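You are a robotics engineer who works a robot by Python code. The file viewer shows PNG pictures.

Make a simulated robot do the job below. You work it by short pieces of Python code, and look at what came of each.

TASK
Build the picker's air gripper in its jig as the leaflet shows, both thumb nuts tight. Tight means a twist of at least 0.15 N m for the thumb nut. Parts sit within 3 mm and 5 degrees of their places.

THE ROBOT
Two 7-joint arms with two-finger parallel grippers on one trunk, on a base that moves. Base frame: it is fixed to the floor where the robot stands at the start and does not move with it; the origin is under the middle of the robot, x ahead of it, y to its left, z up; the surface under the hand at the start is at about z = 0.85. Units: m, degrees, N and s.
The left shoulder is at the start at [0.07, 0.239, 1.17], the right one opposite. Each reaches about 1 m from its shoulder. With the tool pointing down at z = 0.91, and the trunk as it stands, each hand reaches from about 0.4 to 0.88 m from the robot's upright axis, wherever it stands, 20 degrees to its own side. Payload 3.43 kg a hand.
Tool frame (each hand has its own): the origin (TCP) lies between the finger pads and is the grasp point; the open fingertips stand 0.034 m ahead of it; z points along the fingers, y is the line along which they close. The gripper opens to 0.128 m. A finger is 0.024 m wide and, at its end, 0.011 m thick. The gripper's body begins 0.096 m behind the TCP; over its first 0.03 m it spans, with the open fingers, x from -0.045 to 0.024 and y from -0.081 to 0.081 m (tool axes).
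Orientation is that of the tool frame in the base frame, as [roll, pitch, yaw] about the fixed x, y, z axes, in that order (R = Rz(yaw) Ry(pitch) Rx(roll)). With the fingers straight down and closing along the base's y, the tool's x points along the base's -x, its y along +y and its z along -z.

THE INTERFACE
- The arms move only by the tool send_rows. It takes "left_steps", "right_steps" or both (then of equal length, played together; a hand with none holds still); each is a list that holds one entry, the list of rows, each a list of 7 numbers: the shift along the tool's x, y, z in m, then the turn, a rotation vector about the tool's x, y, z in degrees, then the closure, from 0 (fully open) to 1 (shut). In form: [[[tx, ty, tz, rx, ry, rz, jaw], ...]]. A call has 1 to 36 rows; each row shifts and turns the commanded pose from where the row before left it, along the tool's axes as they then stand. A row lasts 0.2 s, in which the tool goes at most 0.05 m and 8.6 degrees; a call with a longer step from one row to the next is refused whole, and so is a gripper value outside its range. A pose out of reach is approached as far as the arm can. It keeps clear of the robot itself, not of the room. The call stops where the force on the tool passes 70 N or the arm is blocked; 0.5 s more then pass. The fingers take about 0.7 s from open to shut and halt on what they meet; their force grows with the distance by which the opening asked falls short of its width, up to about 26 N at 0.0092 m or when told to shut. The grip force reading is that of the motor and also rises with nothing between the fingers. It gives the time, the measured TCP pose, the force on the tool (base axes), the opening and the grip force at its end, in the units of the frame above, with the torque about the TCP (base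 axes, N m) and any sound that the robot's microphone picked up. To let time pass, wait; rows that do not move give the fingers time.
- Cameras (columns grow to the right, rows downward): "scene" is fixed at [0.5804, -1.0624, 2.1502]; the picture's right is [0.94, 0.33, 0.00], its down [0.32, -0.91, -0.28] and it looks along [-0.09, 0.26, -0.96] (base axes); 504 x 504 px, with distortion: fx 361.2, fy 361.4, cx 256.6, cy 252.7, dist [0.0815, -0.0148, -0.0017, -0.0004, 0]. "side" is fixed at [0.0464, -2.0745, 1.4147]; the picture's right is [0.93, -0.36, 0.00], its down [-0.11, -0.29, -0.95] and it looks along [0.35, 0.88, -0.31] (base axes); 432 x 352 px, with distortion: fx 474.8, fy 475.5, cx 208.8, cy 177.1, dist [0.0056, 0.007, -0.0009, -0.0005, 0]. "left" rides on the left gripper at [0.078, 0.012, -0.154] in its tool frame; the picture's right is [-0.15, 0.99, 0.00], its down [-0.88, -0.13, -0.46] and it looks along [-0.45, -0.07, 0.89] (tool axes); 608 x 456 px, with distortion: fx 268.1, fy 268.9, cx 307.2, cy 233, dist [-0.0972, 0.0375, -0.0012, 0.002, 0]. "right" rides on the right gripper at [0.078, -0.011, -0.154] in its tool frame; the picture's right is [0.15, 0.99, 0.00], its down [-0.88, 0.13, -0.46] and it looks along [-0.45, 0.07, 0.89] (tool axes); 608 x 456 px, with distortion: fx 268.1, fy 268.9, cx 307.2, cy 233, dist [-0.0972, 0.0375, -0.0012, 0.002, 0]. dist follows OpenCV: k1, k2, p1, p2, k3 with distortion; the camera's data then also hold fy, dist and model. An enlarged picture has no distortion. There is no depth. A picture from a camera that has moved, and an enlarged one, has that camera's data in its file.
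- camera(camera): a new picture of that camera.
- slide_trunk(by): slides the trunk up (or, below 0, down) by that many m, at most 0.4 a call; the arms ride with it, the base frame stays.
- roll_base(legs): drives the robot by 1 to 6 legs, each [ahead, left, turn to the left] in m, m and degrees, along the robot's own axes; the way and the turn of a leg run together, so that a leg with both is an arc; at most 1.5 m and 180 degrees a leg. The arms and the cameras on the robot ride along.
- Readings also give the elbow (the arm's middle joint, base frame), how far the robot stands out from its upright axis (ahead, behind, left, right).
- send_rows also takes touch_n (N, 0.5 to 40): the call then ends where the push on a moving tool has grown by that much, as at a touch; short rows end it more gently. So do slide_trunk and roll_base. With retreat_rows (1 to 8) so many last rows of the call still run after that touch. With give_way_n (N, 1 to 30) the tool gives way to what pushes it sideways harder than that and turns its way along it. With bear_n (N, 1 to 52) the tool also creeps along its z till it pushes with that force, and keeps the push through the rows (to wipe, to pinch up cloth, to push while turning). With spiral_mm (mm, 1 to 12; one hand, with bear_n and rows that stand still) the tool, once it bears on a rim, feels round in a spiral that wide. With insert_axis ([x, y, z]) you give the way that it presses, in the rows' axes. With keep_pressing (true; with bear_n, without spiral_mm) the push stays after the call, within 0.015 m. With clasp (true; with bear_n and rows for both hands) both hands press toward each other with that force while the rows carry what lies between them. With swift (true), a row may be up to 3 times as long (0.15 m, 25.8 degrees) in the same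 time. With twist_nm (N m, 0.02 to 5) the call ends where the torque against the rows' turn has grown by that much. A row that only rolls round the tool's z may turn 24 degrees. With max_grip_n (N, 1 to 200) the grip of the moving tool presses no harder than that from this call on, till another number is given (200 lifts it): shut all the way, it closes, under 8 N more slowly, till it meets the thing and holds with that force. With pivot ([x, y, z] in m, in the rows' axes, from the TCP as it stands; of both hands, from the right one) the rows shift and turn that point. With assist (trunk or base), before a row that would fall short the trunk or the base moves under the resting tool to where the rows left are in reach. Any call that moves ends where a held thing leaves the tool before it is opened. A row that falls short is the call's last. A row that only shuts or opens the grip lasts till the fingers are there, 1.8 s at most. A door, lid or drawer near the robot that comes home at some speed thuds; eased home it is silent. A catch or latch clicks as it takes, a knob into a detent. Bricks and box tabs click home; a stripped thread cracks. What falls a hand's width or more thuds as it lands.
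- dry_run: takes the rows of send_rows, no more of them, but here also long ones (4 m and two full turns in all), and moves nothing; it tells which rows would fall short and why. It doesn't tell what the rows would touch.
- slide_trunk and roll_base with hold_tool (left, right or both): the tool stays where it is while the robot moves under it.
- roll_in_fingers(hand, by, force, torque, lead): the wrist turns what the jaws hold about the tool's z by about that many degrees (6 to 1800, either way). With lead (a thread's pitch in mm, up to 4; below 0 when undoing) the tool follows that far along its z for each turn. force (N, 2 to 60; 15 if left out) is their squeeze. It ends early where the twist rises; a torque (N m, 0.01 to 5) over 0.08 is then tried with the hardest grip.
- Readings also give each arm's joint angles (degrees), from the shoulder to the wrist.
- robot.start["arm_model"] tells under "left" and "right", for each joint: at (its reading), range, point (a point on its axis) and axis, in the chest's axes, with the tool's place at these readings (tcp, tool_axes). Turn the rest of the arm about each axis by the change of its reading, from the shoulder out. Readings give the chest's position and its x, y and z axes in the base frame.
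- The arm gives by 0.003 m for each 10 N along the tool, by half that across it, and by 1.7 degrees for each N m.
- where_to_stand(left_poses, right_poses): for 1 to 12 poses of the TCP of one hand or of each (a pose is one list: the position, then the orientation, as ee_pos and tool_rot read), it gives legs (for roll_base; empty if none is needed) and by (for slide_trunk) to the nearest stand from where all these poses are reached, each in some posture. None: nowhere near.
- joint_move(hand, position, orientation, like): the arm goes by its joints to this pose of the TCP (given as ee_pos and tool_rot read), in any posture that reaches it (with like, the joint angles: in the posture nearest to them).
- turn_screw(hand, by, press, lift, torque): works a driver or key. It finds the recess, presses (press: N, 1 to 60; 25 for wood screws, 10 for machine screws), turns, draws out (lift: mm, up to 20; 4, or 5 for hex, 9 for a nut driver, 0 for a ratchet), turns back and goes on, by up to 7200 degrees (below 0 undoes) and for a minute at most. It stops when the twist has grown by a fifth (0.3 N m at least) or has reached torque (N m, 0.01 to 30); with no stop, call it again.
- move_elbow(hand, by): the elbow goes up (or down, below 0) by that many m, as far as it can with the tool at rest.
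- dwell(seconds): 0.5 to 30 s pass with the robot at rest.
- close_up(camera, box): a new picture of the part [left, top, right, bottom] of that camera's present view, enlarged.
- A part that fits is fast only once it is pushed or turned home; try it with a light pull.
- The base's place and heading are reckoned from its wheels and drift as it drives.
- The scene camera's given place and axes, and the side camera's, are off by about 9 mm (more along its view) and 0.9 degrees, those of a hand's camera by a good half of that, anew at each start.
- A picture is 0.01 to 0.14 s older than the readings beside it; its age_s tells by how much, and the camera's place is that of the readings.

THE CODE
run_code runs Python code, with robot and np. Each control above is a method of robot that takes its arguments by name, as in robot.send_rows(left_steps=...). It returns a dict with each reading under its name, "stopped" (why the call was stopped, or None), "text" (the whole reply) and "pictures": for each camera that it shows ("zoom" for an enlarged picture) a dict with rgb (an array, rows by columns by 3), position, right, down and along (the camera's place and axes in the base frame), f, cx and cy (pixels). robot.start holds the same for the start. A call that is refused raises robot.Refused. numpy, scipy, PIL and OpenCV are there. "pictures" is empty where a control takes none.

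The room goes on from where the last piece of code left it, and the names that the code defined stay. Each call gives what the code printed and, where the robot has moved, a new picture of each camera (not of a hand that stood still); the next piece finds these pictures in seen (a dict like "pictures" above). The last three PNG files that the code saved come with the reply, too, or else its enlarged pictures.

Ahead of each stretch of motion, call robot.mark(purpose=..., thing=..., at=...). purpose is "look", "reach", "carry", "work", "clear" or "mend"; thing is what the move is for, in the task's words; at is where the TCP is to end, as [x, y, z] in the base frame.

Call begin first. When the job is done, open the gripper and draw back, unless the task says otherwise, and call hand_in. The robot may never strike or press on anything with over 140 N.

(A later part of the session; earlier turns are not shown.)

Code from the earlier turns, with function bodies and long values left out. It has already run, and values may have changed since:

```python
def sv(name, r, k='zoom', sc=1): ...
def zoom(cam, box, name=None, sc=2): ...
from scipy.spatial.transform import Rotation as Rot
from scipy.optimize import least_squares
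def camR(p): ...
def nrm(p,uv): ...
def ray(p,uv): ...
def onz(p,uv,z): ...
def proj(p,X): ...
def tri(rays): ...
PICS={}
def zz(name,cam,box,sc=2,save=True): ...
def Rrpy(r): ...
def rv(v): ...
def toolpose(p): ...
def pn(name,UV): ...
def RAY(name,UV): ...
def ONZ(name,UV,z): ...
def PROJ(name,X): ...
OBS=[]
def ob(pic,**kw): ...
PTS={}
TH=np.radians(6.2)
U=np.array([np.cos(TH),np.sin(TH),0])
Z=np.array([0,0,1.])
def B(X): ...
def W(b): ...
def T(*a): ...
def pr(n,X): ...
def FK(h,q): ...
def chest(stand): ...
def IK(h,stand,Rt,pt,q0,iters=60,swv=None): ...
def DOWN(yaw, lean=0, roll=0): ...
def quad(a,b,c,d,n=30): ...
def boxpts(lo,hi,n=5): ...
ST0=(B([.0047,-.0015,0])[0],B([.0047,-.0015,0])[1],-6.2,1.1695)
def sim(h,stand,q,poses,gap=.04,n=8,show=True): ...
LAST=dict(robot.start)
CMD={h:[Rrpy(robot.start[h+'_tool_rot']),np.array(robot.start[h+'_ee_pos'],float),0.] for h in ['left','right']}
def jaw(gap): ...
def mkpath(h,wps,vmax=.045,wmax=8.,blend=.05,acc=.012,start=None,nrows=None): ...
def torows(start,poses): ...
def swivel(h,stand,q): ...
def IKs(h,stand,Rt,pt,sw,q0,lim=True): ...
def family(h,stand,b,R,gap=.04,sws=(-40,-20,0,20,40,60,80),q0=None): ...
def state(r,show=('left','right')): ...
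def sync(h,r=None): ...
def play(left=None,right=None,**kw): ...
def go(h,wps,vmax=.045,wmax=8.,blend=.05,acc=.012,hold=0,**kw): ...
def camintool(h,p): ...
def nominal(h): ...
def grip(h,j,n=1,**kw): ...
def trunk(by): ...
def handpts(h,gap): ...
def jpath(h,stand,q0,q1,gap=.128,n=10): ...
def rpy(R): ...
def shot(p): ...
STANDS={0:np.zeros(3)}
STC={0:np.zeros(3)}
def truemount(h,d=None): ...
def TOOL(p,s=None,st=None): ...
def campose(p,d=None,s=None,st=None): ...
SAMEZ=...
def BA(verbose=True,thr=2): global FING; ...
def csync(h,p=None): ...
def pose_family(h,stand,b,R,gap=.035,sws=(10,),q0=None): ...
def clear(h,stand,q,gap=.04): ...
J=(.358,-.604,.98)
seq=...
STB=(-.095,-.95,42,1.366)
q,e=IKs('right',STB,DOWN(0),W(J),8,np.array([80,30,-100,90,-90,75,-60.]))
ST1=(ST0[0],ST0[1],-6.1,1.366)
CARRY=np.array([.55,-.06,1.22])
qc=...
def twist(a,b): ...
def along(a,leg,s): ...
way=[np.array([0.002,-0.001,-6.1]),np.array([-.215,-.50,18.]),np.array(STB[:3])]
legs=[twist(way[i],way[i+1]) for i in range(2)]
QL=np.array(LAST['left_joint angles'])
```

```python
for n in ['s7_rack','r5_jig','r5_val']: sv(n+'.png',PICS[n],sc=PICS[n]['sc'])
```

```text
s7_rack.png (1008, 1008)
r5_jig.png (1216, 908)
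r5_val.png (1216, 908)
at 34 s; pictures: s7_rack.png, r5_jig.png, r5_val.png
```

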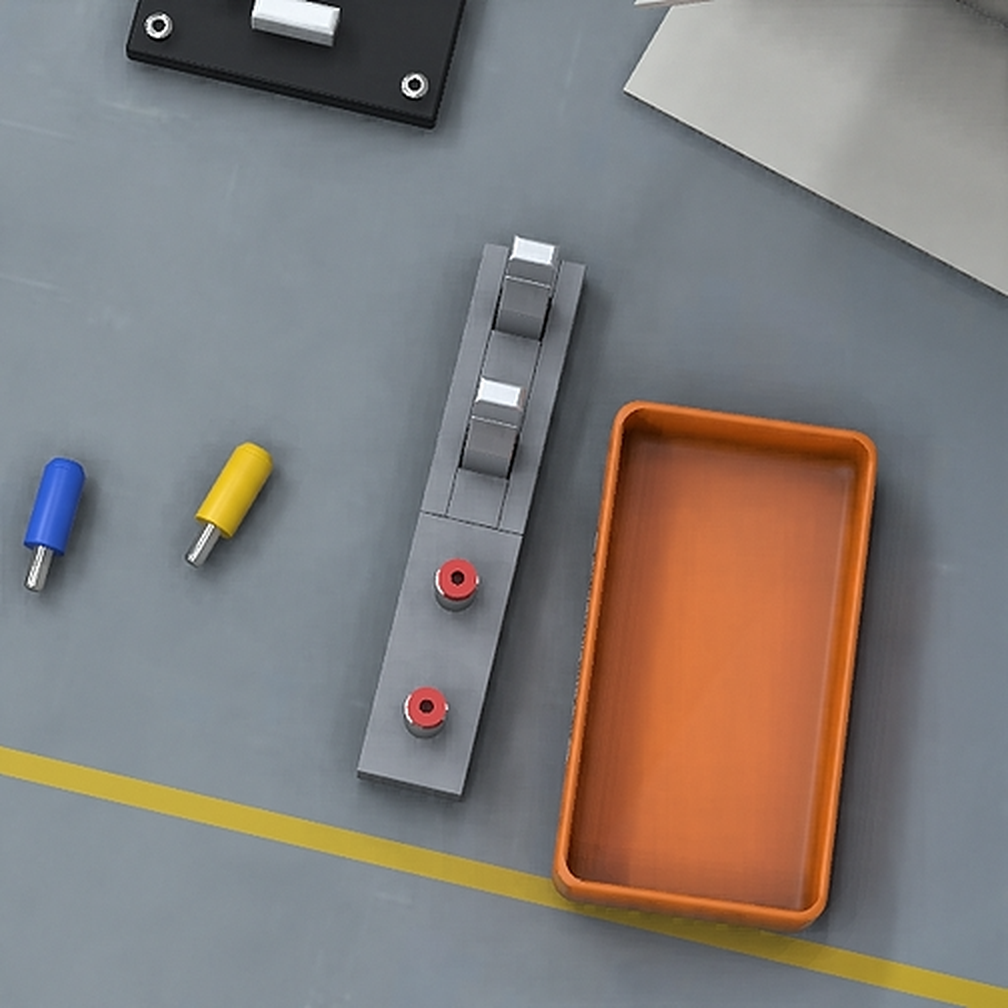

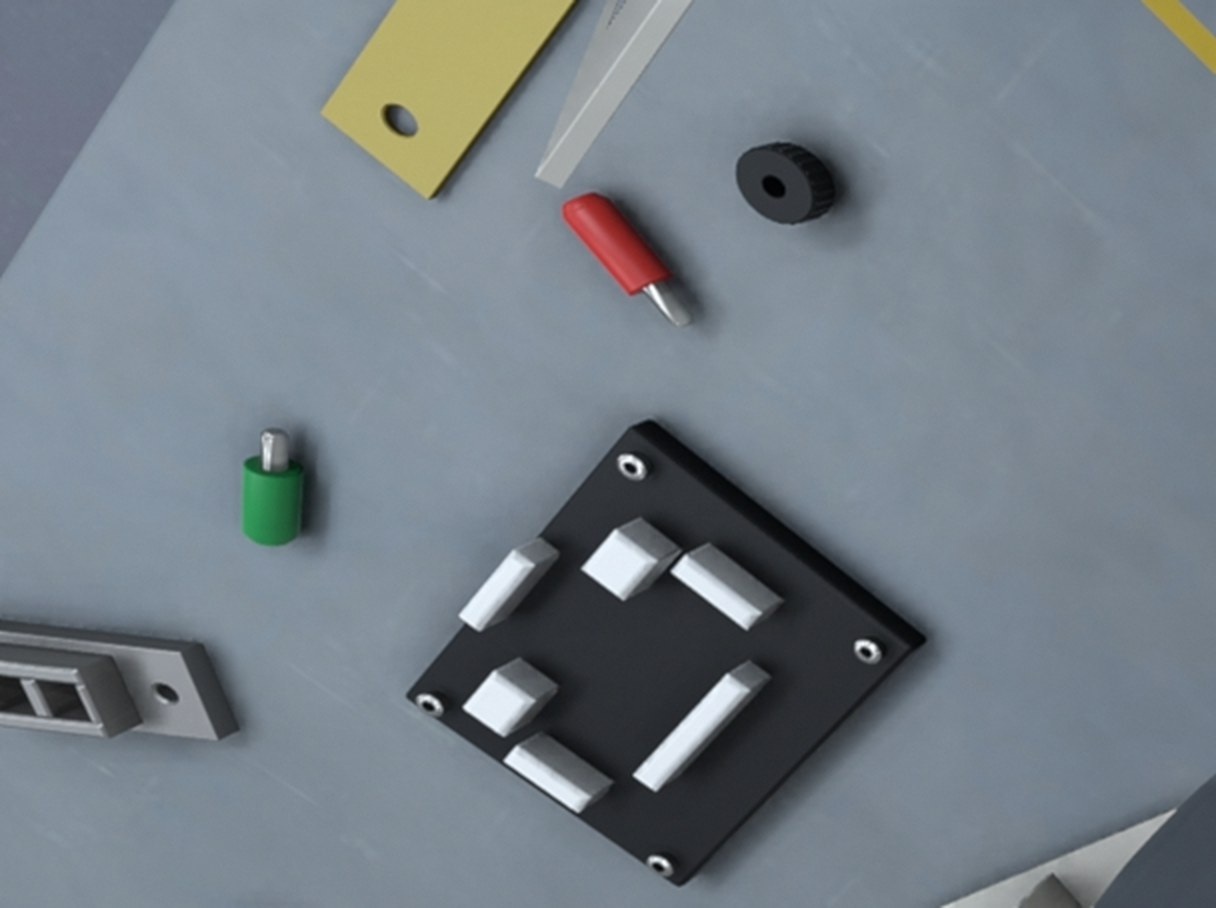

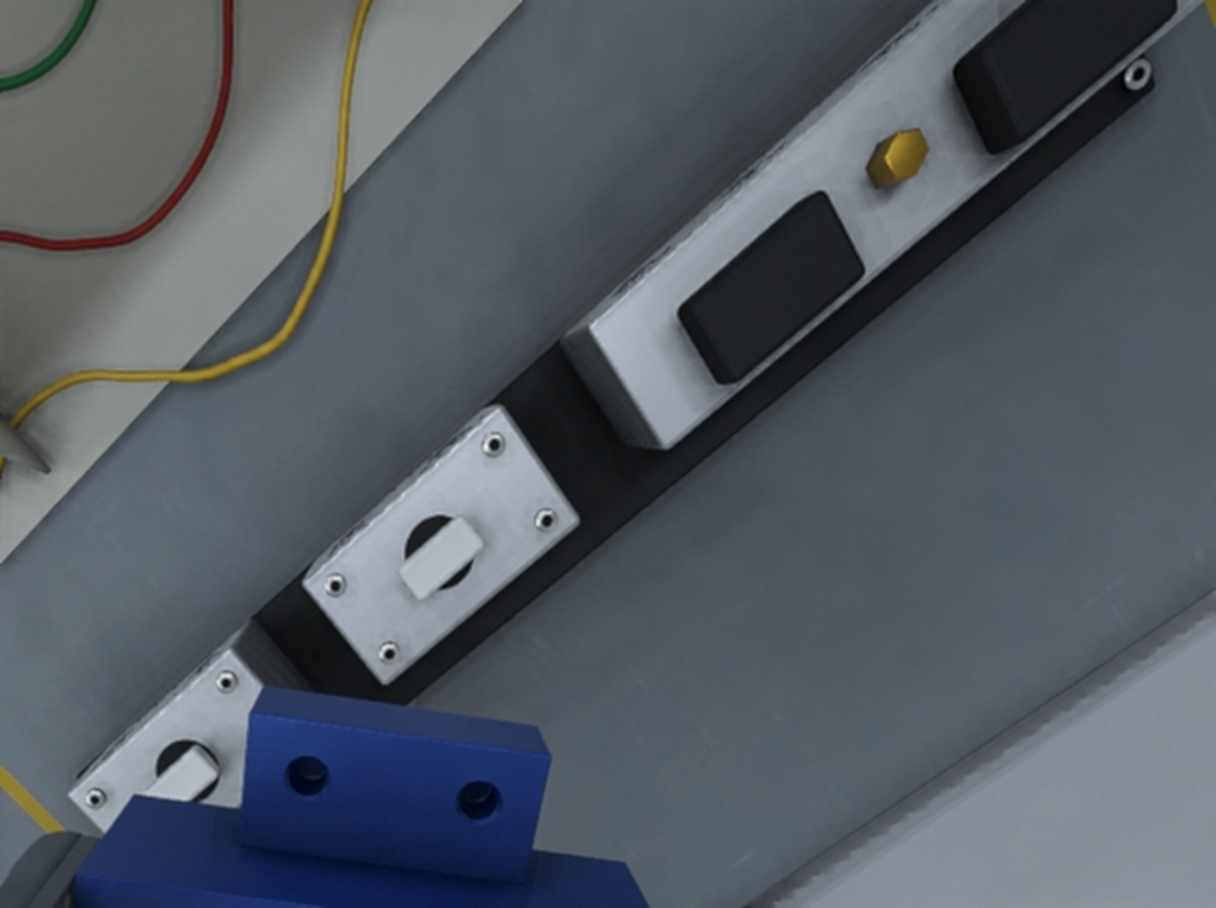

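```python
ob('r5_jig',jFL=(631,466),jBL=(867,650),jFR=(429,705),jBR=(659,865),nut1=(773,186),cvL=(166,693),yhR=(399,119))
ob('r5_val',g1=(95,798),g3=(226,681),p1=(335,584),p2=(389,653),p3=(493,443),p4=(546,519),vb2=(1138,74))
ob('s3',vb2=(274,179),p3=(23,577),p4=(120,599),p2=(78,786)); ob('s4',vb2=(275,236))
ob('s7_cov',jFL=(691,126),jBL=(941,183),jFR=(590,503),jBR=(845,563),cvL=(342,678),cvR=(123,793),cv1=(350,618),cv2=(401,708),cv3=(120,855),cv4=(68,765))
ob('d7_jig',jFL=(350,205),jBL=(673,154),jFR=(543,377),jBR=(885,318),nut1=(138,81),cvR=(209,691),cv2=(487,551),cv3=(258,725),cv4=(108,702),cv3b=(258,757))
ob('r_cov',cv1=(680,308),cv2=(632,369),cv3=(403,151),cv4=(447,81))
ob('s7_rack',jFR=(158,25),jBR=(414,85),fit1=(457,578),fit2=(426,707),jw1=(534,250),jw2=(500,392),rk1=(358,771),rk2=(463,791),rk3=(485,244))
ob('d7_rack',fit1=(475,422),fit2=(562,484),jw1=(281,172),jw2=(370,233),rk1=(538,616),rk2=(675,587),rk3=(194,359))
ob('r_cov',rk1=(415,726),jw2=(606,807))
SAMEZ+= [['cv1','cv2','cv3','cv4','cvL','cvR'],['rk1','rk2','rk3'],['jw1','jw2'],['vb','vb2']]
BA()
for n in ['jFL','jBL','jFR','jBR','nut1','cvL','cvR','cv1','cv2','cv3','cv4','fit1','fit2','jw1','jw2','rk1','rk2','rk3','bBFL','bore','stL','stR','hL','hR']: print(n,B(PTS[n]))
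robot.mark(purpose='carry',thing='gripper body',at=[float(x) for x in W((.35,-.63,1.22))])
r=robot.roll_base(legs=[[float(x) for x in l] for l in legs]); STAND=1; STANDS[1]=np.zeros(3); STC[1]=W((.36,-.6,0))
sync('left',r); sync('right',r); state(r); print(r['robot x, y, heading'],B(r['robot x, y, heading'][:2]+[0]))
zz('r6_jig','right',[150,20,450,245])
```

```text
scene [ 7.4  5.  13.4] [-1.    0.6  -0.58] sd [2.6 2.5 2.8] [0.1  0.11 0.08]
side [ 9.7 -0.4  3.4] [0.69 0.32 0.19] sd [2.8 1.8 4.3] [0.05 0.08 0.12]
left [ 7.5  2.1 -5.6] [-0.01 -0.31 -0.  ] sd [0.5 0.6 0.6] [0.15 0.13 0.08]
right [ 2.  -4.7  1.9] [-0.35  0.07 -0.1 ] sd [0.4 0.5 0.5] [0.12 0.1  0.07]
fing [0.0118 0.0009 0.034 ] rms 0.46 it 2 stands {}
  big l3_full bTFL [-2.  -1.6]
  big l_val stL [0.9 2.3]
  big s4 qB [ 0.1 -2.2]
fing res [ 0.1  0.4 -0.5  0.8  0.1  0.   0.4  0.9  0.2  0.9  0.2 -1.2 -0.8  0.3 -0.3  0.3  0.8 -0.1 -0.4 -0.2 -0.9 -0.6  0.8 -0.2  0.1 -0.4  0.4 -0.   0.4
  0.3 -0.4 -0.4 -0.2 -0.6 -0.2 -0.2  0.7 -0.1  0.6  0.4  0.4  0.   0.5 -0. ]
jFL [ 0.3186 -0.5387  0.8637]
jBL [ 0.4004 -0.5386  0.8635]
jFR [ 0.3187 -0.6703  0.8637]
jBR [ 0.4005 -0.6703  0.8635]
nut1 [ 0.3014 -0.4264  0.8648]
cvL [ 0.258  -0.7421  0.8579]
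cvR [ 0.2026 -0.7937  0.8581]
cv1 [ 0.2548 -0.7223  0.8578]
cv2 [ 0.2778 -0.747   0.8576]
cv3 [ 0.2066 -0.8131  0.8577]
cv4 [ 0.1836 -0.7891  0.8579]
fit1 [ 0.4494 -0.8239  0.8812]
fit2 [ 0.4494 -0.8639  0.8812]
jw1 [ 0.4496 -0.7278  0.9078]
jw2 [ 0.4497 -0.7728  0.9077]
rk1 [ 0.4339 -0.8835  0.8619]
rk2 [ 0.4659 -0.8825  0.8619]
rk3 [ 0.4335 -0.7148  0.8621]
bBFL [ 0.6827 -0.0263  0.8505]
bore [ 0.7    -0.0748  0.8934]
stL [ 0.6999 -0.0369  0.9104]
stR [ 0.7006 -0.1128  0.9105]
hL [ 0.6688 -0.0602  0.8716]
hR [ 0.6691 -0.0901  0.8715]
t 40.3 stopped: None | chest [0.0063, -0.9524, 1.3648]
  left uv [-0.0687 -0.3862  1.2057] -cmd mm [0. 0. 0.] rot-cmd [0. 0. 0.] gap 0.0194 grip 5.9 F [-0.4  0.1  0.2] T [-0.02, 0.01, 0.01]
     q [98.4, 79.3, -83.8, 133.7, -78.9, 99.1, -28.0] elbow [-0.4   -0.346  1.384] sw -8
  right uv [ 0.3482 -0.631   1.2193] -cmd mm [0. 0. 0.] rot-cmd [0. 0. 0.] gap 0.0978 grip 25.7 F [ 1.3  1.5 -4.1] T [0.06, -0.02, -0.02]
     q [107.1, 24.3, -97.7, 106.6, -75.3, 85.5, -57.5] elbow [ 0.5   -0.933  1.481] sw 12
[0.0042, -0.9555, 48.2] [-0.099  -0.9504  0.    ]
r6_jig.png (1216, 908)
at 40 s; pictures: scene, right, left, side, r6_jig.png
```

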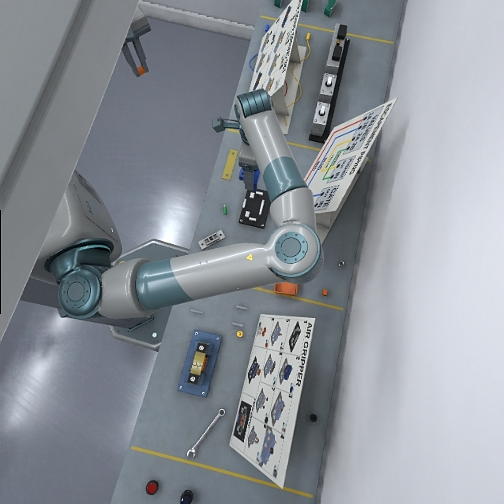

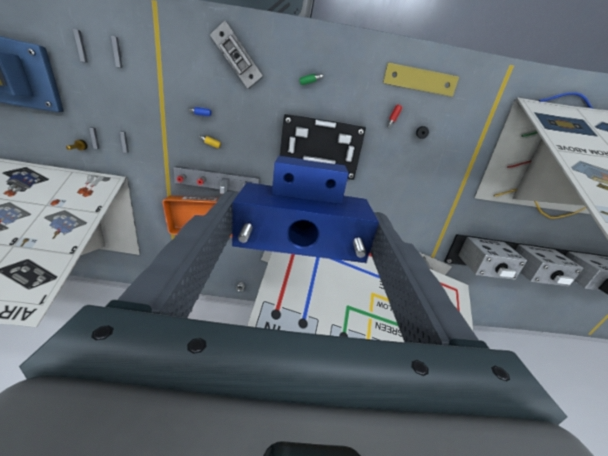

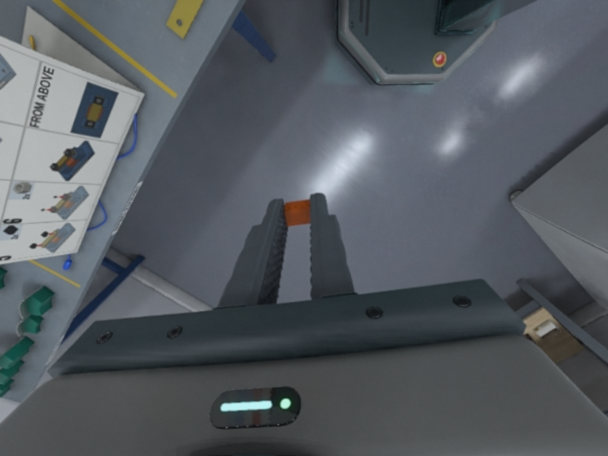

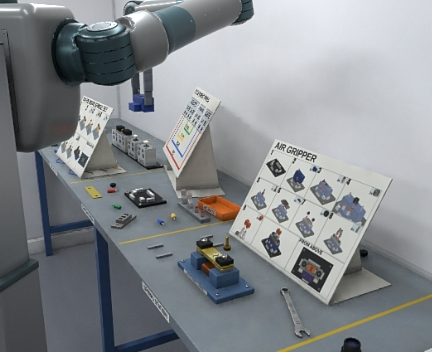

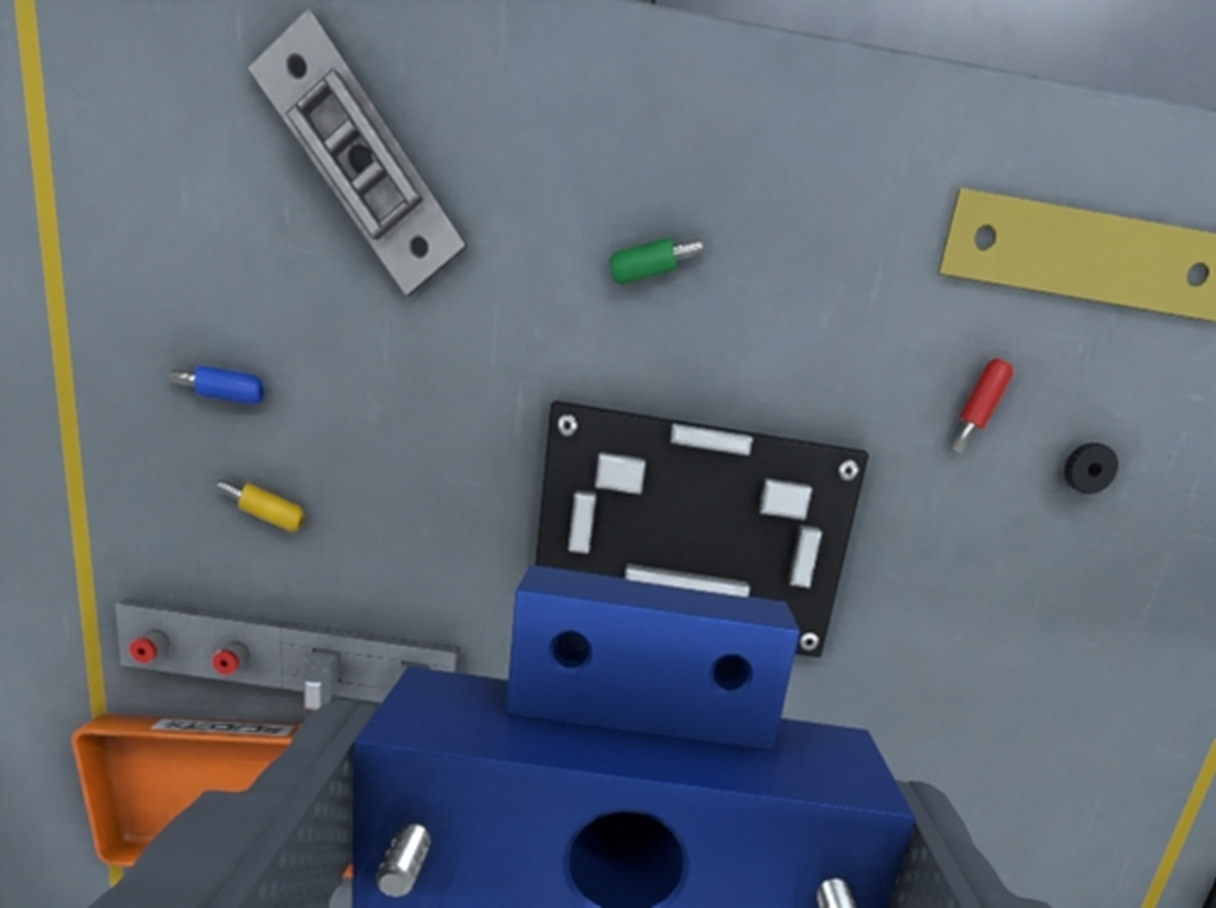

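```python
ob('r6_jig',jFR=(567,424),jFL=(848,469),jBL=(809,641),nut1=(1095,469),yhR=(985,237),yhL=(1198,274),cvR=(296,66),cvL=(419,246),cv1=(466,244),cv2=(407,295),cv3=(248,68),cv4=(309,10),fit1=(225,662),fit2=(142,651),jw2=(313,694),rk1=(115,603))
BA()
zz('r6_nest','right',[272,108,374,184]); zz('r6_far','right',[40,110,280,305]); pr('tool',TOOL('r6_jig')[1])
```

```text
scene [ 7.4  5.2 13.6] [-0.99  0.59 -0.57] sd [2.6 2.4 2.6] [0.1  0.1  0.08]
side [ 9.6 -0.2  3.7] [0.7  0.32 0.2 ] sd [2.8 1.8 4. ] [0.05 0.08 0.11]
left [ 7.5  2.1 -5.6] [-0.01 -0.31 -0.  ] sd [0.5 0.6 0.6] [0.15 0.13 0.08]
right [ 2.  -4.7  1.9] [-0.34  0.06 -0.11] sd [0.4 0.5 0.5] [0.12 0.1  0.06]
fing [0.0118 0.0009 0.034 ] rms 0.46 it 3 stands {1: array([ 6.96,  2.82, -0.27])}
  big l3_full bTFL [-2.  -1.6]
  big l_val stL [0.9 2.3]
  big s4 qB [ 0.1 -2.2]
fing res [ 0.2  0.4 -0.5  0.8  0.1  0.   0.4  0.9  0.2  0.9  0.2 -1.2 -0.8  0.3 -0.3  0.3  0.8 -0.1 -0.4 -0.2 -0.9 -0.6  0.8 -0.2  0.1 -0.4  0.4 -0.   0.4
  0.3 -0.4 -0.4 -0.2 -0.6 -0.2 -0.2  0.7 -0.1  0.6  0.4  0.4  0.   0.5 -0. ]
r6_nest.png (1216, 908)
r6_far.png (1216, 908)
tool [ 0.4227 -0.587   1.22  ] uv [ 0.3569 -0.6292  1.22  ]
at 40 s; pictures: r6_nest.png, r6_far.png
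```

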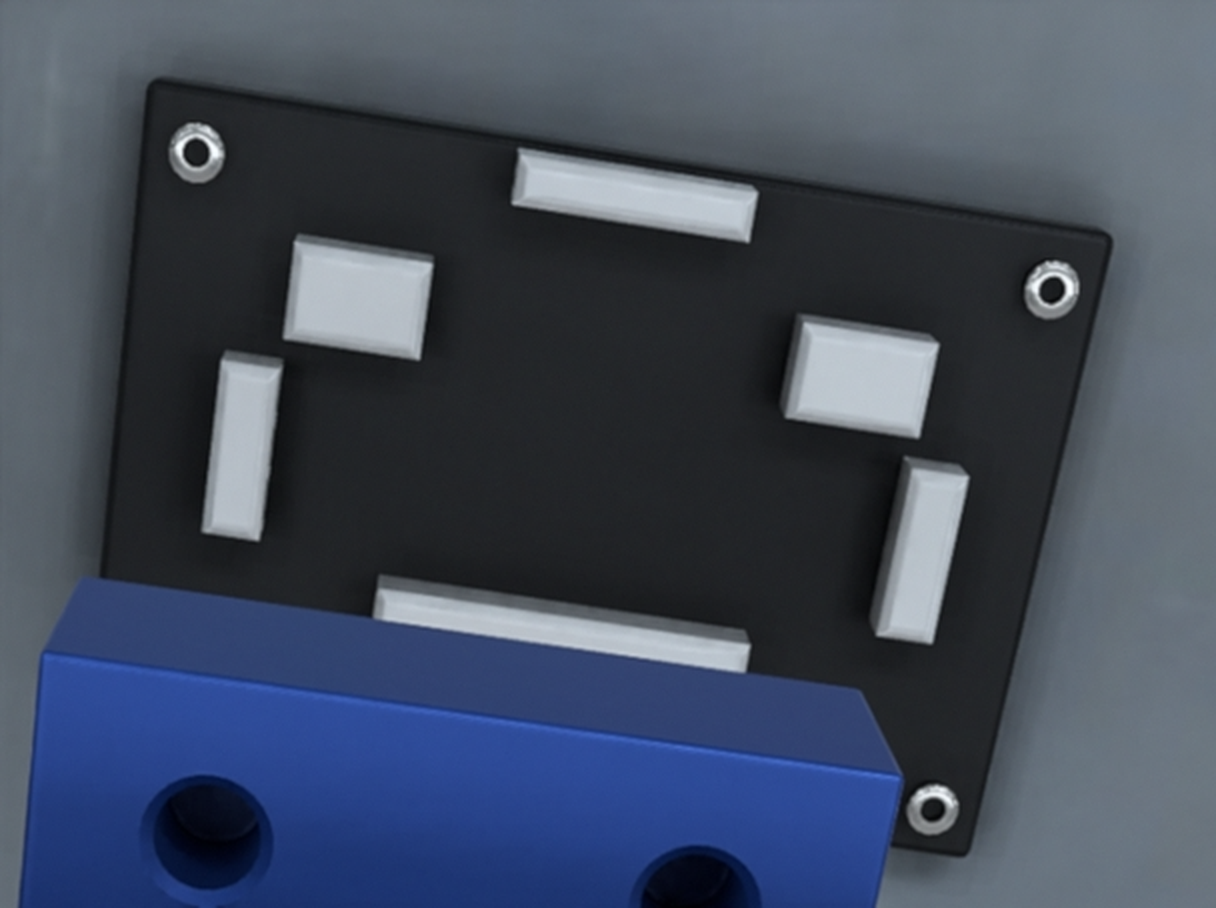

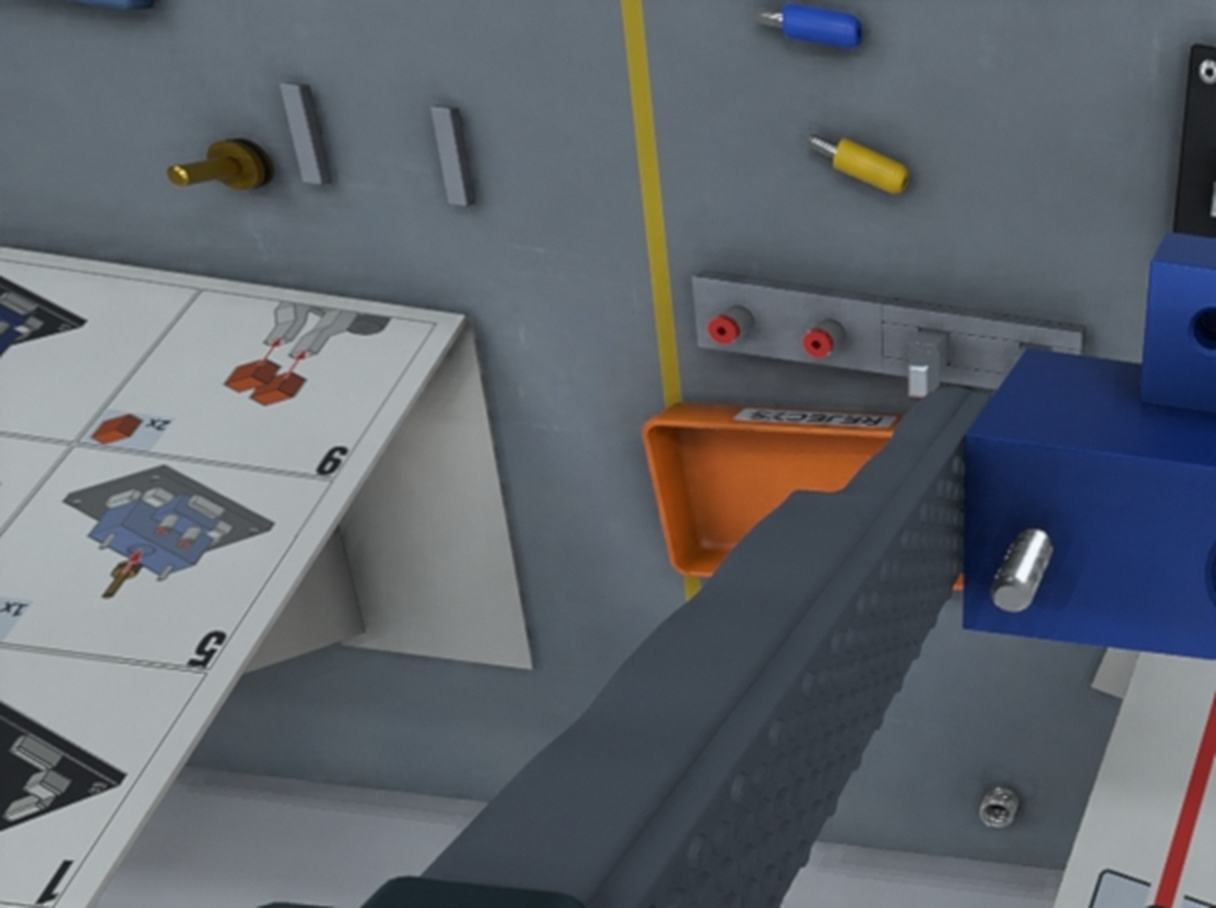

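```python
ob('r6_nest',jFR=(197,152),jFL=(1052,289),jBL=(932,809),nA=(284,339),nB=(419,360),nC=(786,417),nD=(919,438),nE=(512,204),nF=(749,242),nG=(260,541),nH=(877,636),nI=(933,643),nJ=(202,531),nK=(379,575),nL=(223,351),nM=(297,235))
ob('d7_jig',nA=(615,317),nK=(730,297),nJ=(757,298),nL=(650,360),nM=(561,360),nE=(467,291),nI=(588,160))
ob('r_jig',nA=(194,584),nB=(266,588),nC=(458,596),nD=(530,599),nE=(291,505),nF=(417,510),nG=(211,687),nH=(534,699),nI=(564,700),nJ=(179,685))
ob('r6_far',pist=(179,175),agBL=(462,314))
SAMEZ+=[['nA','nB','nC','nD','nE','nF','nG','nH','nI','nJ'],['nK','nL','nM']]
BA()
JC=np.mean([B(PTS[n]) for n in ['jFL','jBL','jFR','jBR']],0); print('jig centre',JC)
for n in 'ABCDEFGHIJKLM': print(n,((B(PTS['n'+n])-[JC[0],JC[1],0])*1000).round(1))
zp=PTS['nK'][2]
for uv in [(379,575),(745,629),(281,359),(905,457),(871,626),(781,405),(799,314),(433,254)]: print(uv,((B(ONZ('r6_nest',uv,zp))-[JC[0],JC[1],0])*1000).round(1))
# body model in its own frame (origin: bore centre at the bottom face), from the adjusted points
BODY={'stL':(0,38,60),'stR':(0,-38,60),'bore':(0,0,43),'hL':(-31,15,21),'hR':(-31,-15,21),'bTFL':(-17,49,43),'bTBL':(17,49,43),'bTFR':(-17,-49,43),'bTBR':(17,-49,43),'bPL':(-41,26,21),'bPR':(-41,-26,21),'bBFL':(-17,49,0),'bBFR':(-17,-49,0),'bPBL':(-41,26,0),'bPBR':(-41,-26,0)}
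A=np.array([BODY[n] for n in BODY])/1000; Bm=np.array([B(PTS[n]) for n in BODY])
Rb,_=Rot.align_vectors(Bm-Bm.mean(0),A-A.mean(0)); print(np.degrees(Rb.as_rotvec()))
for n,e in zip(BODY,(Rb.inv().apply(Bm-Bm.mean(0))+A.mean(0))*1000): print(n,e.round(2))
```

```text
scene [ 7.6  6.  13. ] [-0.97  0.58 -0.58] sd [2.5 2.4 2.6] [0.1  0.1  0.08]
side [10.9  0.2  3.3] [0.7  0.28 0.25] sd [2.8 1.7 4. ] [0.05 0.08 0.11]
left [ 7.4  2.1 -5.6] [-0.  -0.3  0. ] sd [0.5 0.6 0.6] [0.15 0.13 0.08]
right [ 1.9 -4.7  1.9] [-0.34  0.08 -0.1 ] sd [0.4 0.5 0.5] [0.11 0.09 0.06]
fing [0.0118 0.0009 0.034 ] rms 0.58 it 4 stands {1: array([ 6.77,  1.35, -0.23])}
  big d7_jig nA [ 1.4 -1.8]
  big d7_jig nI [-7.3 -1.5]
  big l3_full bTFL [-2.  -1.6]
  big l_val stL [0.9 2.3]
  big s4 qB [ 0.1 -2.2]
fing res [ 0.2  0.4 -0.5  0.8  0.1  0.   0.4  0.9  0.2  0.9  0.2 -1.1 -0.8  0.3 -0.3  0.3  0.8 -0.1 -0.3 -0.2 -0.9 -0.6  0.8 -0.2  0.1 -0.3  0.4 -0.   0.4
  0.3 -0.4 -0.3 -0.2 -0.6 -0.2 -0.2  0.3 -0.1  0.3  0.5  0.3  0.   0.4 -0. ]
jig centre [ 0.3596 -0.6048  0.8635]
A [-17.  -49.6 869.1]
B [-16.9 -28.7 869.3]
C [-17.   28.5 869.3]
D [-17.   49.6 869.3]
E [-41.  -18.2 869.1]
F [-41.   18.  869.3]
G [ 13.6 -49.4 869.3]
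H [ 13.5  49.6 869.3]
I [ 13.6  58.6 868.8]
J [ 13.3 -58.6 869.9]
K [ 17.6 -30.  860.8]
L [-12.7 -58.9 860.6]
M [-30.9 -49.7 860.6]
(379, 575) [ 17.7 -30.  860.8]
(745, 629) [ 17.3  29.7 860.8]
(281, 359) [-12.7 -49.8 860.8]
(905, 457) [-12.8  49.4 860.8]
(871, 626) [ 13.8  49.8 860.8]
(781, 405) [-17.6  28.5 860.8]
(799, 314) [-31.2  28.6 860.8]
(433, 254) [-31.3 -28.7 860.8]
[0.006  0.0162 0.6587]
stL [ 0.15 37.87 59.88]
stR [ -0.03 -38.01  60.02]
bore [-0.19 -0.01 42.94]
hL [-31.23  14.89  21.16]
hR [-31.29 -15.02  21.06]
bTFL [-16.88  48.62  42.86]
bTBL [16.74 48.86 42.94]
bTFR [-16.85 -48.7   42.91]
bTBR [ 16.66 -48.67  42.91]
bPL [-40.79  25.67  20.9 ]
bPR [-40.71 -25.72  21.03]
bBFL [-16.95  48.63   0.08]
bBFR [-16.9  -48.54   0.07]
bPBL [-40.91  25.79   0.11]
bPBR [-40.83 -25.67   0.13]
at 40 s; pictures: none, as the robot has not moved
```

```python
OBS[:]=[o for o in OBS if not(o[0]=='d7_jig' and o[1] in('nI','nA'))]
BODY={'stL':(0,37.95,60),'stR':(0,-37.95,60),'bore':(0,0,42.9),'hL':(-31.2,14.97,21.05),'hR':(-31.2,-14.97,21.05),'bTFL':(-16.83,48.7,42.9),'bTBL':(16.83,48.7,42.9),'bTFR':(-16.83,-48.7,42.9),'bTBR':(16.83,-48.7,42.9),'bPL':(-40.8,25.7,21.05),'bPR':(-40.8,-25.7,21.05),'bBFL':(-16.83,48.7,0),'bBFR':(-16.83,-48.7,0),'bPBL':(-40.8,25.7,0),'bPBR':(-40.8,-25.7,0)}
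def intool(pic,model,R0,t0,rotsig=5.,fixed=None,**picks):
    """pose of a held thing in the tool frame"""
    h=PICS[pic]['cam']; Rm,tm=truemount(h); X=np.array([model[k] for k in picks])/1000; N=np.array([pn(pic,uv)[:2] for uv in picks.values()]); w=PICS[pic]['f']*PICS[pic]['sc']
    def f(x):
        c=(X@(rv(x[3:])@R0).T+t0+x[:3]-tm)@Rm; return np.r_[((c[:,:2]/c[:,2:]-N)*w).ravel()/1.5,np.degrees(x[3:])/rotsig,x[:3]/(np.array(fixed) if fixed is not None else .02)]
    s=least_squares(f,np.zeros(6),x_scale=.001); print('  fit rms px %.1f'%(1.5*np.sqrt(np.mean(s.fun[:-6]**2))),'t mm',((t0+s.x[:3])*1000).round(2),'rot',np.degrees(s.x[3:]).round(2))
    return rv(s.x[3:])@R0,t0+s.x[:3]
FLIP=np.diag([-1.,1,-1])
HB=intool('r5_body',BODY,FLIP,np.array([0,0,.054]),stR=(256,513),stL=(931,597),bore=(600,482),hR=(518,167),hL=(756,202),bTFL=(1026,413),bTBL=(959,646),bTFR=(198,301),bTBR=(196,551),bPL=(854,139),bPR=(439,78),bBFL=(957,284),bBFR=(279,190),bPBL=(835,96),bPBR=(458,41))
RB=rv(Z*TH)
def toolfor(H,Rw,pw): R=Rw@H[0].T; return pw-R@H[1],R
BA(False); JC=np.mean([B(PTS[n]) for n in ['jFL','jBL','jFR','jBR']],0); ZP=PTS['nK'][2]
csync('right','r6_jig')
p,R=toolfor(HB,RB,W((JC[0],JC[1],ZP+.023)))
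robot.mark(purpose='carry',thing='gripper body',at=[float(x) for x in p-Z*.023])
r=go('right',[(p+Z*.1,R),(p,)],acc=.005,blend=.08,hold=2)
zz('r7_jig','right',[190,105,410,270]); zz('d8','side',[114,165,186,224],2.5); pr('tool',TOOL('r7_jig')[1]); pr('want',p)
```

```text
fit rms px 0.9 t mm [-3.07  0.21 55.4 ] rot [-0.39  0.31 -0.41]
t 43.8 stopped: None | chest [0.0065, -0.9526, 1.3652]
  extra {"right joints allow a turn about the tool's z of": [230.0, -110.0]}
  right uv [ 0.3493 -0.605   0.9404] -cmd mm [-6.9 -0.5  1.2] rot-cmd [-0.31 -0.39  0.01] gap 0.0978 grip 25.8 F [ 0.8  0.2 -3.7] T [-0.01, -0.01, -0.02]
     q [83.6, 18.0, -110.6, 96.6, -99.6, 69.1, -56.1] elbow [ 0.49  -0.885  1.308] sw 13
r7_jig.png (1216, 908)
d8.png (1080, 872)
tool [ 0.4207 -0.5628  0.94  ] uv [ 0.3575 -0.605   0.94  ]
want [ 0.4194 -0.5625  0.9392] uv [ 0.3562 -0.6045  0.9392]
at 44 s; pictures: scene, right, side, r7_jig.png, d8.png
```

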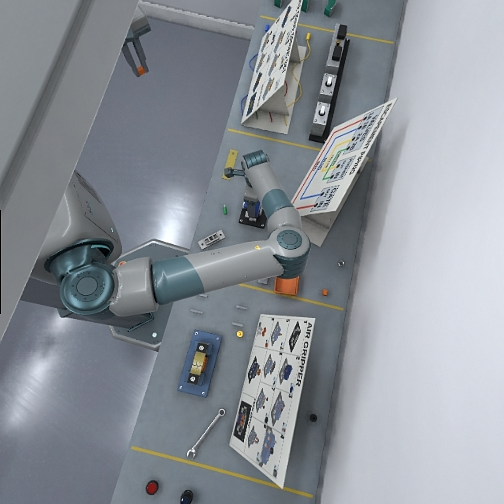

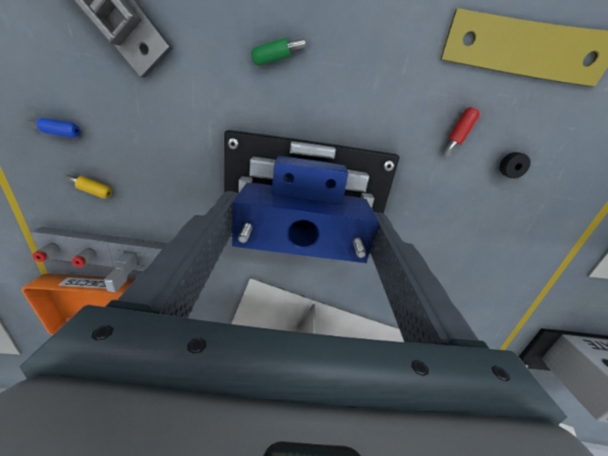

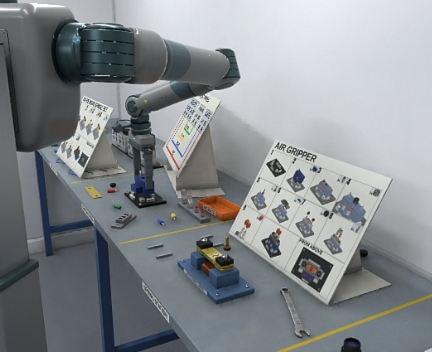

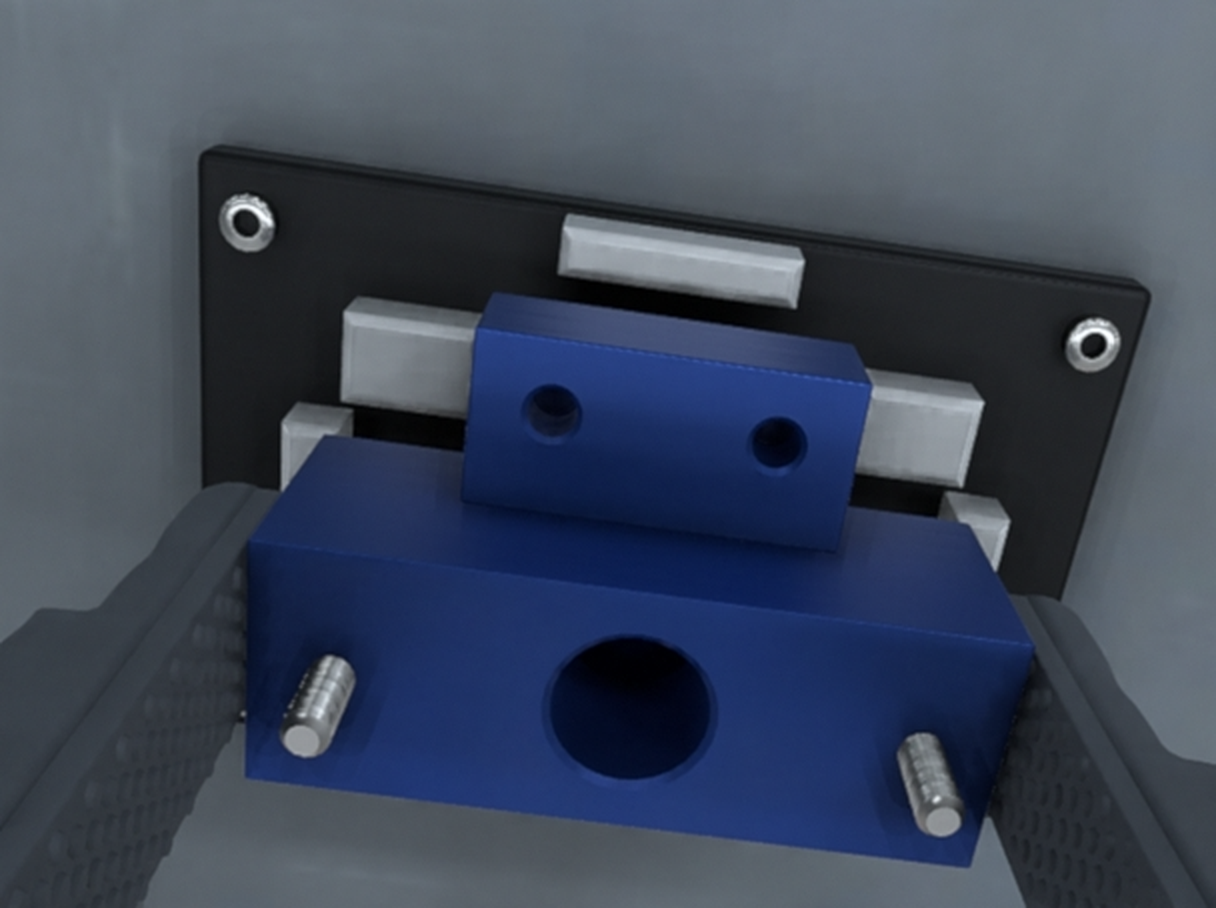

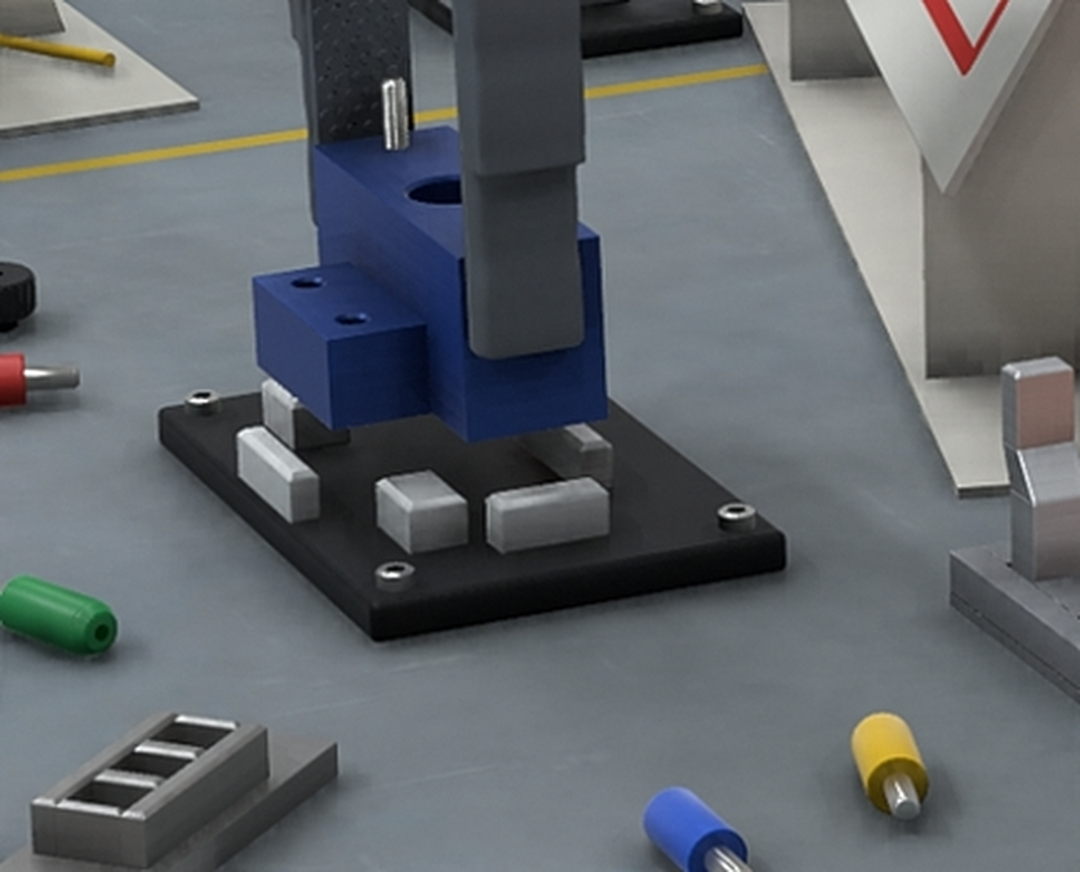

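```python
zz('r7_wide','right',[20,0,608,300])
ob('r7_jig',jFR=(246,222),jFL=(1093,344),nA=(341,400),nD=(963,487),nE=(557,273),nF=(796,309),nM=(359,296),nL=(298,402))
bp=dict(stR=(302,740),stL=(943,821),bore=(631,710),hR=(552,413),hL=(778,446),bTFL=(1033,646),bTBL=(970,867),bTFR=(250,541),bTBR=(246,776),bPL=(871,385),bPR=(477,327),bBFL=(967,523),bBFR=(324,435),bPBL=(853,344),bPBR=(495,293))
ob('r7_jig',**{k+'_7':v for k,v in bp.items()})
ob('d8',jFL=(201,398),jFR=(394,570),jBR=(737,511),nM=(412,554),nL=(502,553),stL_7=(395,81),hL_7=(306,282),hR_7=(351,318),bTFL_7=(315,145),bTBR_7=(599,235),bPL_7=(252,275),bPR_7=(328,339),bPBR_7=(332,429),bBFR_7=(468,442),bTFR_7=(462,258))
BA()
HB=intool('r7_jig',BODY,FLIP,np.array([0,0,.054]),**bp)
Rt,pt=TOOL('r7_jig'); JC=np.mean([B(PTS[n]) for n in ['jFL','jBL','jFR','jBR']],0); ZP=PTS['nK'][2]
def off(H,pic,Rw,pw):
    Rt,pt=TOOL(pic); print('held minus target mm',(B(pt+Rt@H[1]-pw)*1000).round(2),'rot',B(np.degrees(Rot.from_matrix(Rt@H[0]@Rw.T).as_rotvec())).round(2))
off(HB,'r7_jig',RB,W((JC[0],JC[1],ZP)))
for k in ['stL','hL','hR','bTFL','bTBR','bPL','bPR','bPBR','bBFR','bTFR']: print(k,((B(PTS[k+'_7'])-[JC[0],JC[1],ZP])*1000-BODY[k]).round(1))
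```

```text
r7_wide.png (1216, 908)
scene [ 7.5  5.7 13.2] [-0.98  0.59 -0.58] sd [2.5 2.4 2.6] [0.1  0.1  0.08]
side [10.4 -0.2  3.6] [0.7  0.3  0.22] sd [2.8 1.7 3.9] [0.05 0.07 0.1 ]
left [ 7.5  2.1 -5.6] [-0.   -0.31  0.  ] sd [0.5 0.6 0.6] [0.15 0.13 0.08]
right [ 2.  -4.7  1.9] [-0.35  0.06 -0.11] sd [0.4 0.4 0.5] [0.11 0.09 0.06]
fing [0.0118 0.0009 0.034 ] rms 0.49 it 2 stands {1: array([ 6.22,  1.83, -0.15])}
  big d7_jig nE [ 0.5 -3.2]
  big l3_full bTFL [-2.  -1.6]
  big l_val stL [0.9 2.3]
  big s4 qB [ 0.1 -2.2]
fing res [ 0.2  0.4 -0.5  0.8  0.1  0.   0.4  0.9  0.2  0.9  0.2 -1.2 -0.8  0.4 -0.3  0.3  0.8 -0.1 -0.3 -0.2 -0.9 -0.6  0.8 -0.2  0.1 -0.3  0.4 -0.   0.4
  0.3 -0.4 -0.4 -0.2 -0.6 -0.2 -0.2  0.4 -0.1  0.4  0.5  0.3  0.   0.4 -0. ]
  fit rms px 1.1 t mm [-2.96  0.16 55.52] rot [-0.32  0.38 -0.38]
held minus target mm [ 0.75 -0.46 23.89] rot [-0.28 -0.21 -0.14]
stL [ 1.2  0.3 22.7]
hL [ 0.7 -0.1 24.1]
hR [ 0.6 -0.3 24.2]
bTFL [ 0.8 -0.4 23.8]
bTBR [ 0.1 -0.3 24.5]
bPL [ 0.6 -0.4 24.2]
bPR [ 0.6 -0.3 23.9]
bPBR [ 0.7 -0.2 23.5]
bBFR [ 0.7 -0.4 23.7]
bTFR [ 0.8 -0.2 23.9]
at 44 s; pictures: r7_wide.png
```

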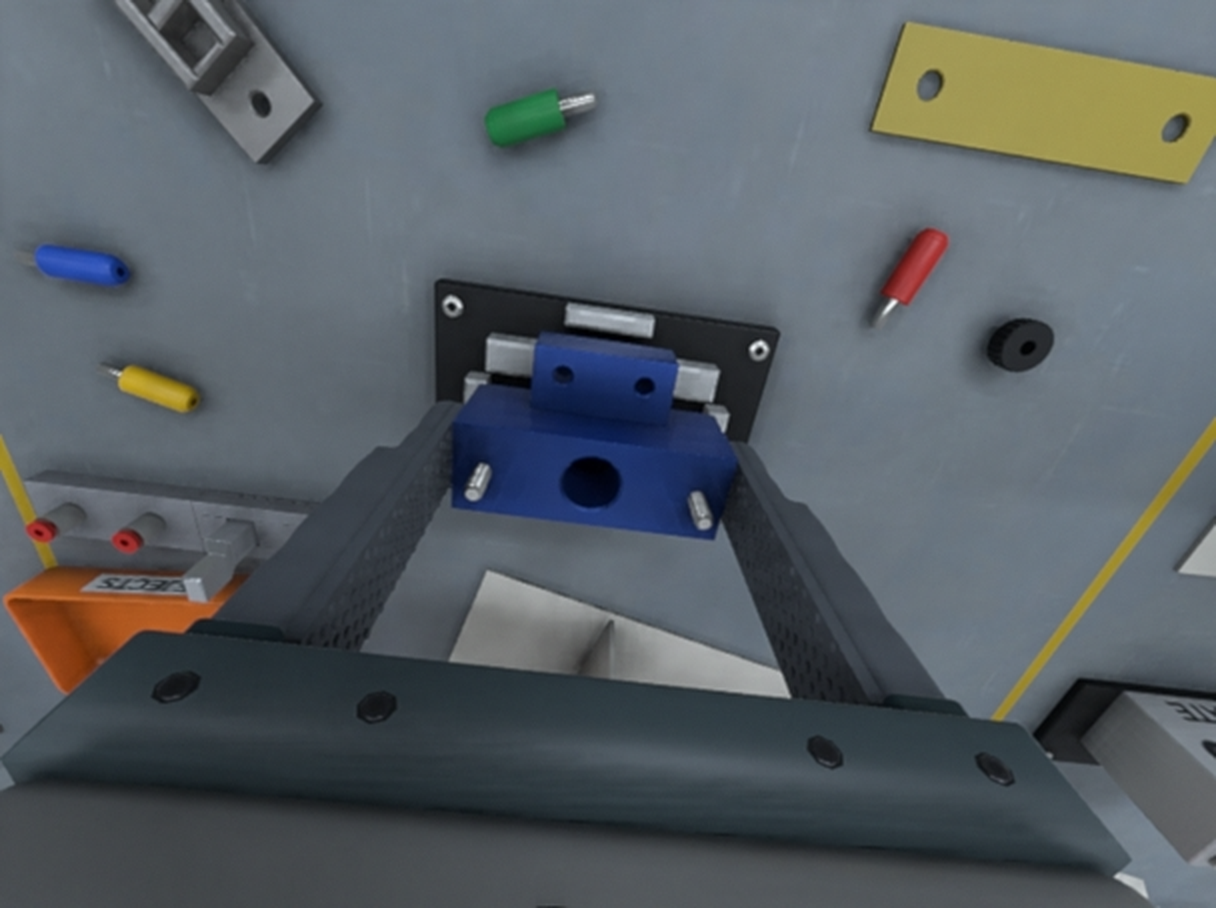

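```python
ob('r7_wide',cvL=(260,103),yhR=(930,84),yhL=(1175,127),nut1=(1028,348),fit1=(126,541),fit2=(40,530),cv2=(256,162))
BA(False); JC=np.mean([B(PTS[n]) for n in ['jFL','jBL','jFR','jBR']],0); ZP=PTS['nK'][2]
off(HB,'r7_jig',RB,W((JC[0],JC[1],ZP)))
csync('right','r7_jig')
p,R=toolfor(HB,RB,W((JC[0],JC[1],ZP)))
def descend(h,p,R,over=.002,first=.6,step=.003,fine=.0012,finez=.004,**kw):
    R0,p0,j=CMD[h]; H=p0[2]-p[2]; zs=[]; z=H
    while z>-over+1e-6:
        z=max(-over,z-(step if z-step>finez else fine)); zs.append(z)
    w=Rot.from_matrix(R@R0.T).as_rotvec(); poses=[]
    for z in zs:
        f=min(1,(H-z)/max(1e-6,H*first)); q=p0+(p-p0)*f; q[2]=p[2]+z; poses.append([rv(w*f)@R0,q,j])
    return play(**{h:poses},**kw)
robot.mark(purpose='carry',thing='gripper body',at=[float(x) for x in p])
r=descend('right',p,R,over=.003,first=.35,touch_n=7)
zz('r8_jig','right',[190,105,410,270]); zz('d9','side',[114,165,186,224],2.5); pr('tool',TOOL('r8_jig')[1]); pr('want',p)
```

```text
held minus target mm [ 0.8  -0.43 23.87] rot [-0.29 -0.25 -0.14]
t 45.7 stopped: stopped in row 7 (right hand): the force on the tool changed by as much as was asked; the commanded pose now lies on the row's line, as far along as the tool got | chest [0.0067, -0.9526, 1.3651]
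  extra {"right joints allow a turn about the tool's z of": [250.0, -110.0], 'stopped in row 7 (right hand)': "the force on the tool changed by as much as was asked; the commanded pose now lies on the row's line, as far along as the tool got"}
  right uv [ 0.3486 -0.6051  0.9293] -cmd mm [-7.7 -0.5 16.1] rot-cmd [ 0.02  0.48 -0.03] gap 0.0978 grip 25.7 F [ 0.1 -0.5 -1.7] T [0.0, -0.01, -0.02]
     q [82.3, 17.9, -110.7, 95.7, -100.2, 68.2, -56.5] elbow [ 0.488 -0.886  1.294] sw 13
time: 45.7
left_ee_pos: [-0.0273, -0.3927, 1.2064]
left_tool_rot: [180.0, -0.2, -35.2]
left_force: [0.2, -0.4, 0.0]
left_ft_torque: [-0.02, -0.01, 0.01]
left_finger_gap: 0.0194
left_gripper_force: 5.6
left_joint angles: [98.3, 79.2, -83.8, 133.7, -79.0, 99.0, -27.9]
left_elbow: [-0.3619, -0.3875, 1.3826]
right_ee_pos: [0.4119, -0.5639, 0.9293]
right_tool_rot: [-179.7, -0.1, -174.2]
right_force: [0.2, -0.5, -1.7]
right_ft_torque: [0.0, -0.01, -0.02]
right_finger_gap: 0.0978
right_gripper_force: 25.7
right_joint angles: [82.3, 17.9, -110.7, 95.7, -100.2, 68.2, -56.5]
right_elbow: [0.5805, -0.828
r8_jig.png (1216, 908)
d9.png (1080, 872)
tool [ 0.4196 -0.5607  0.9276] uv [ 0.3566 -0.6027  0.9276]
want [ 0.4195 -0.5625  0.9162] uv [ 0.3563 -0.6045  0.9162]
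at 46 s; pictures: scene, right, side, r8_jig.png, d9.png
```

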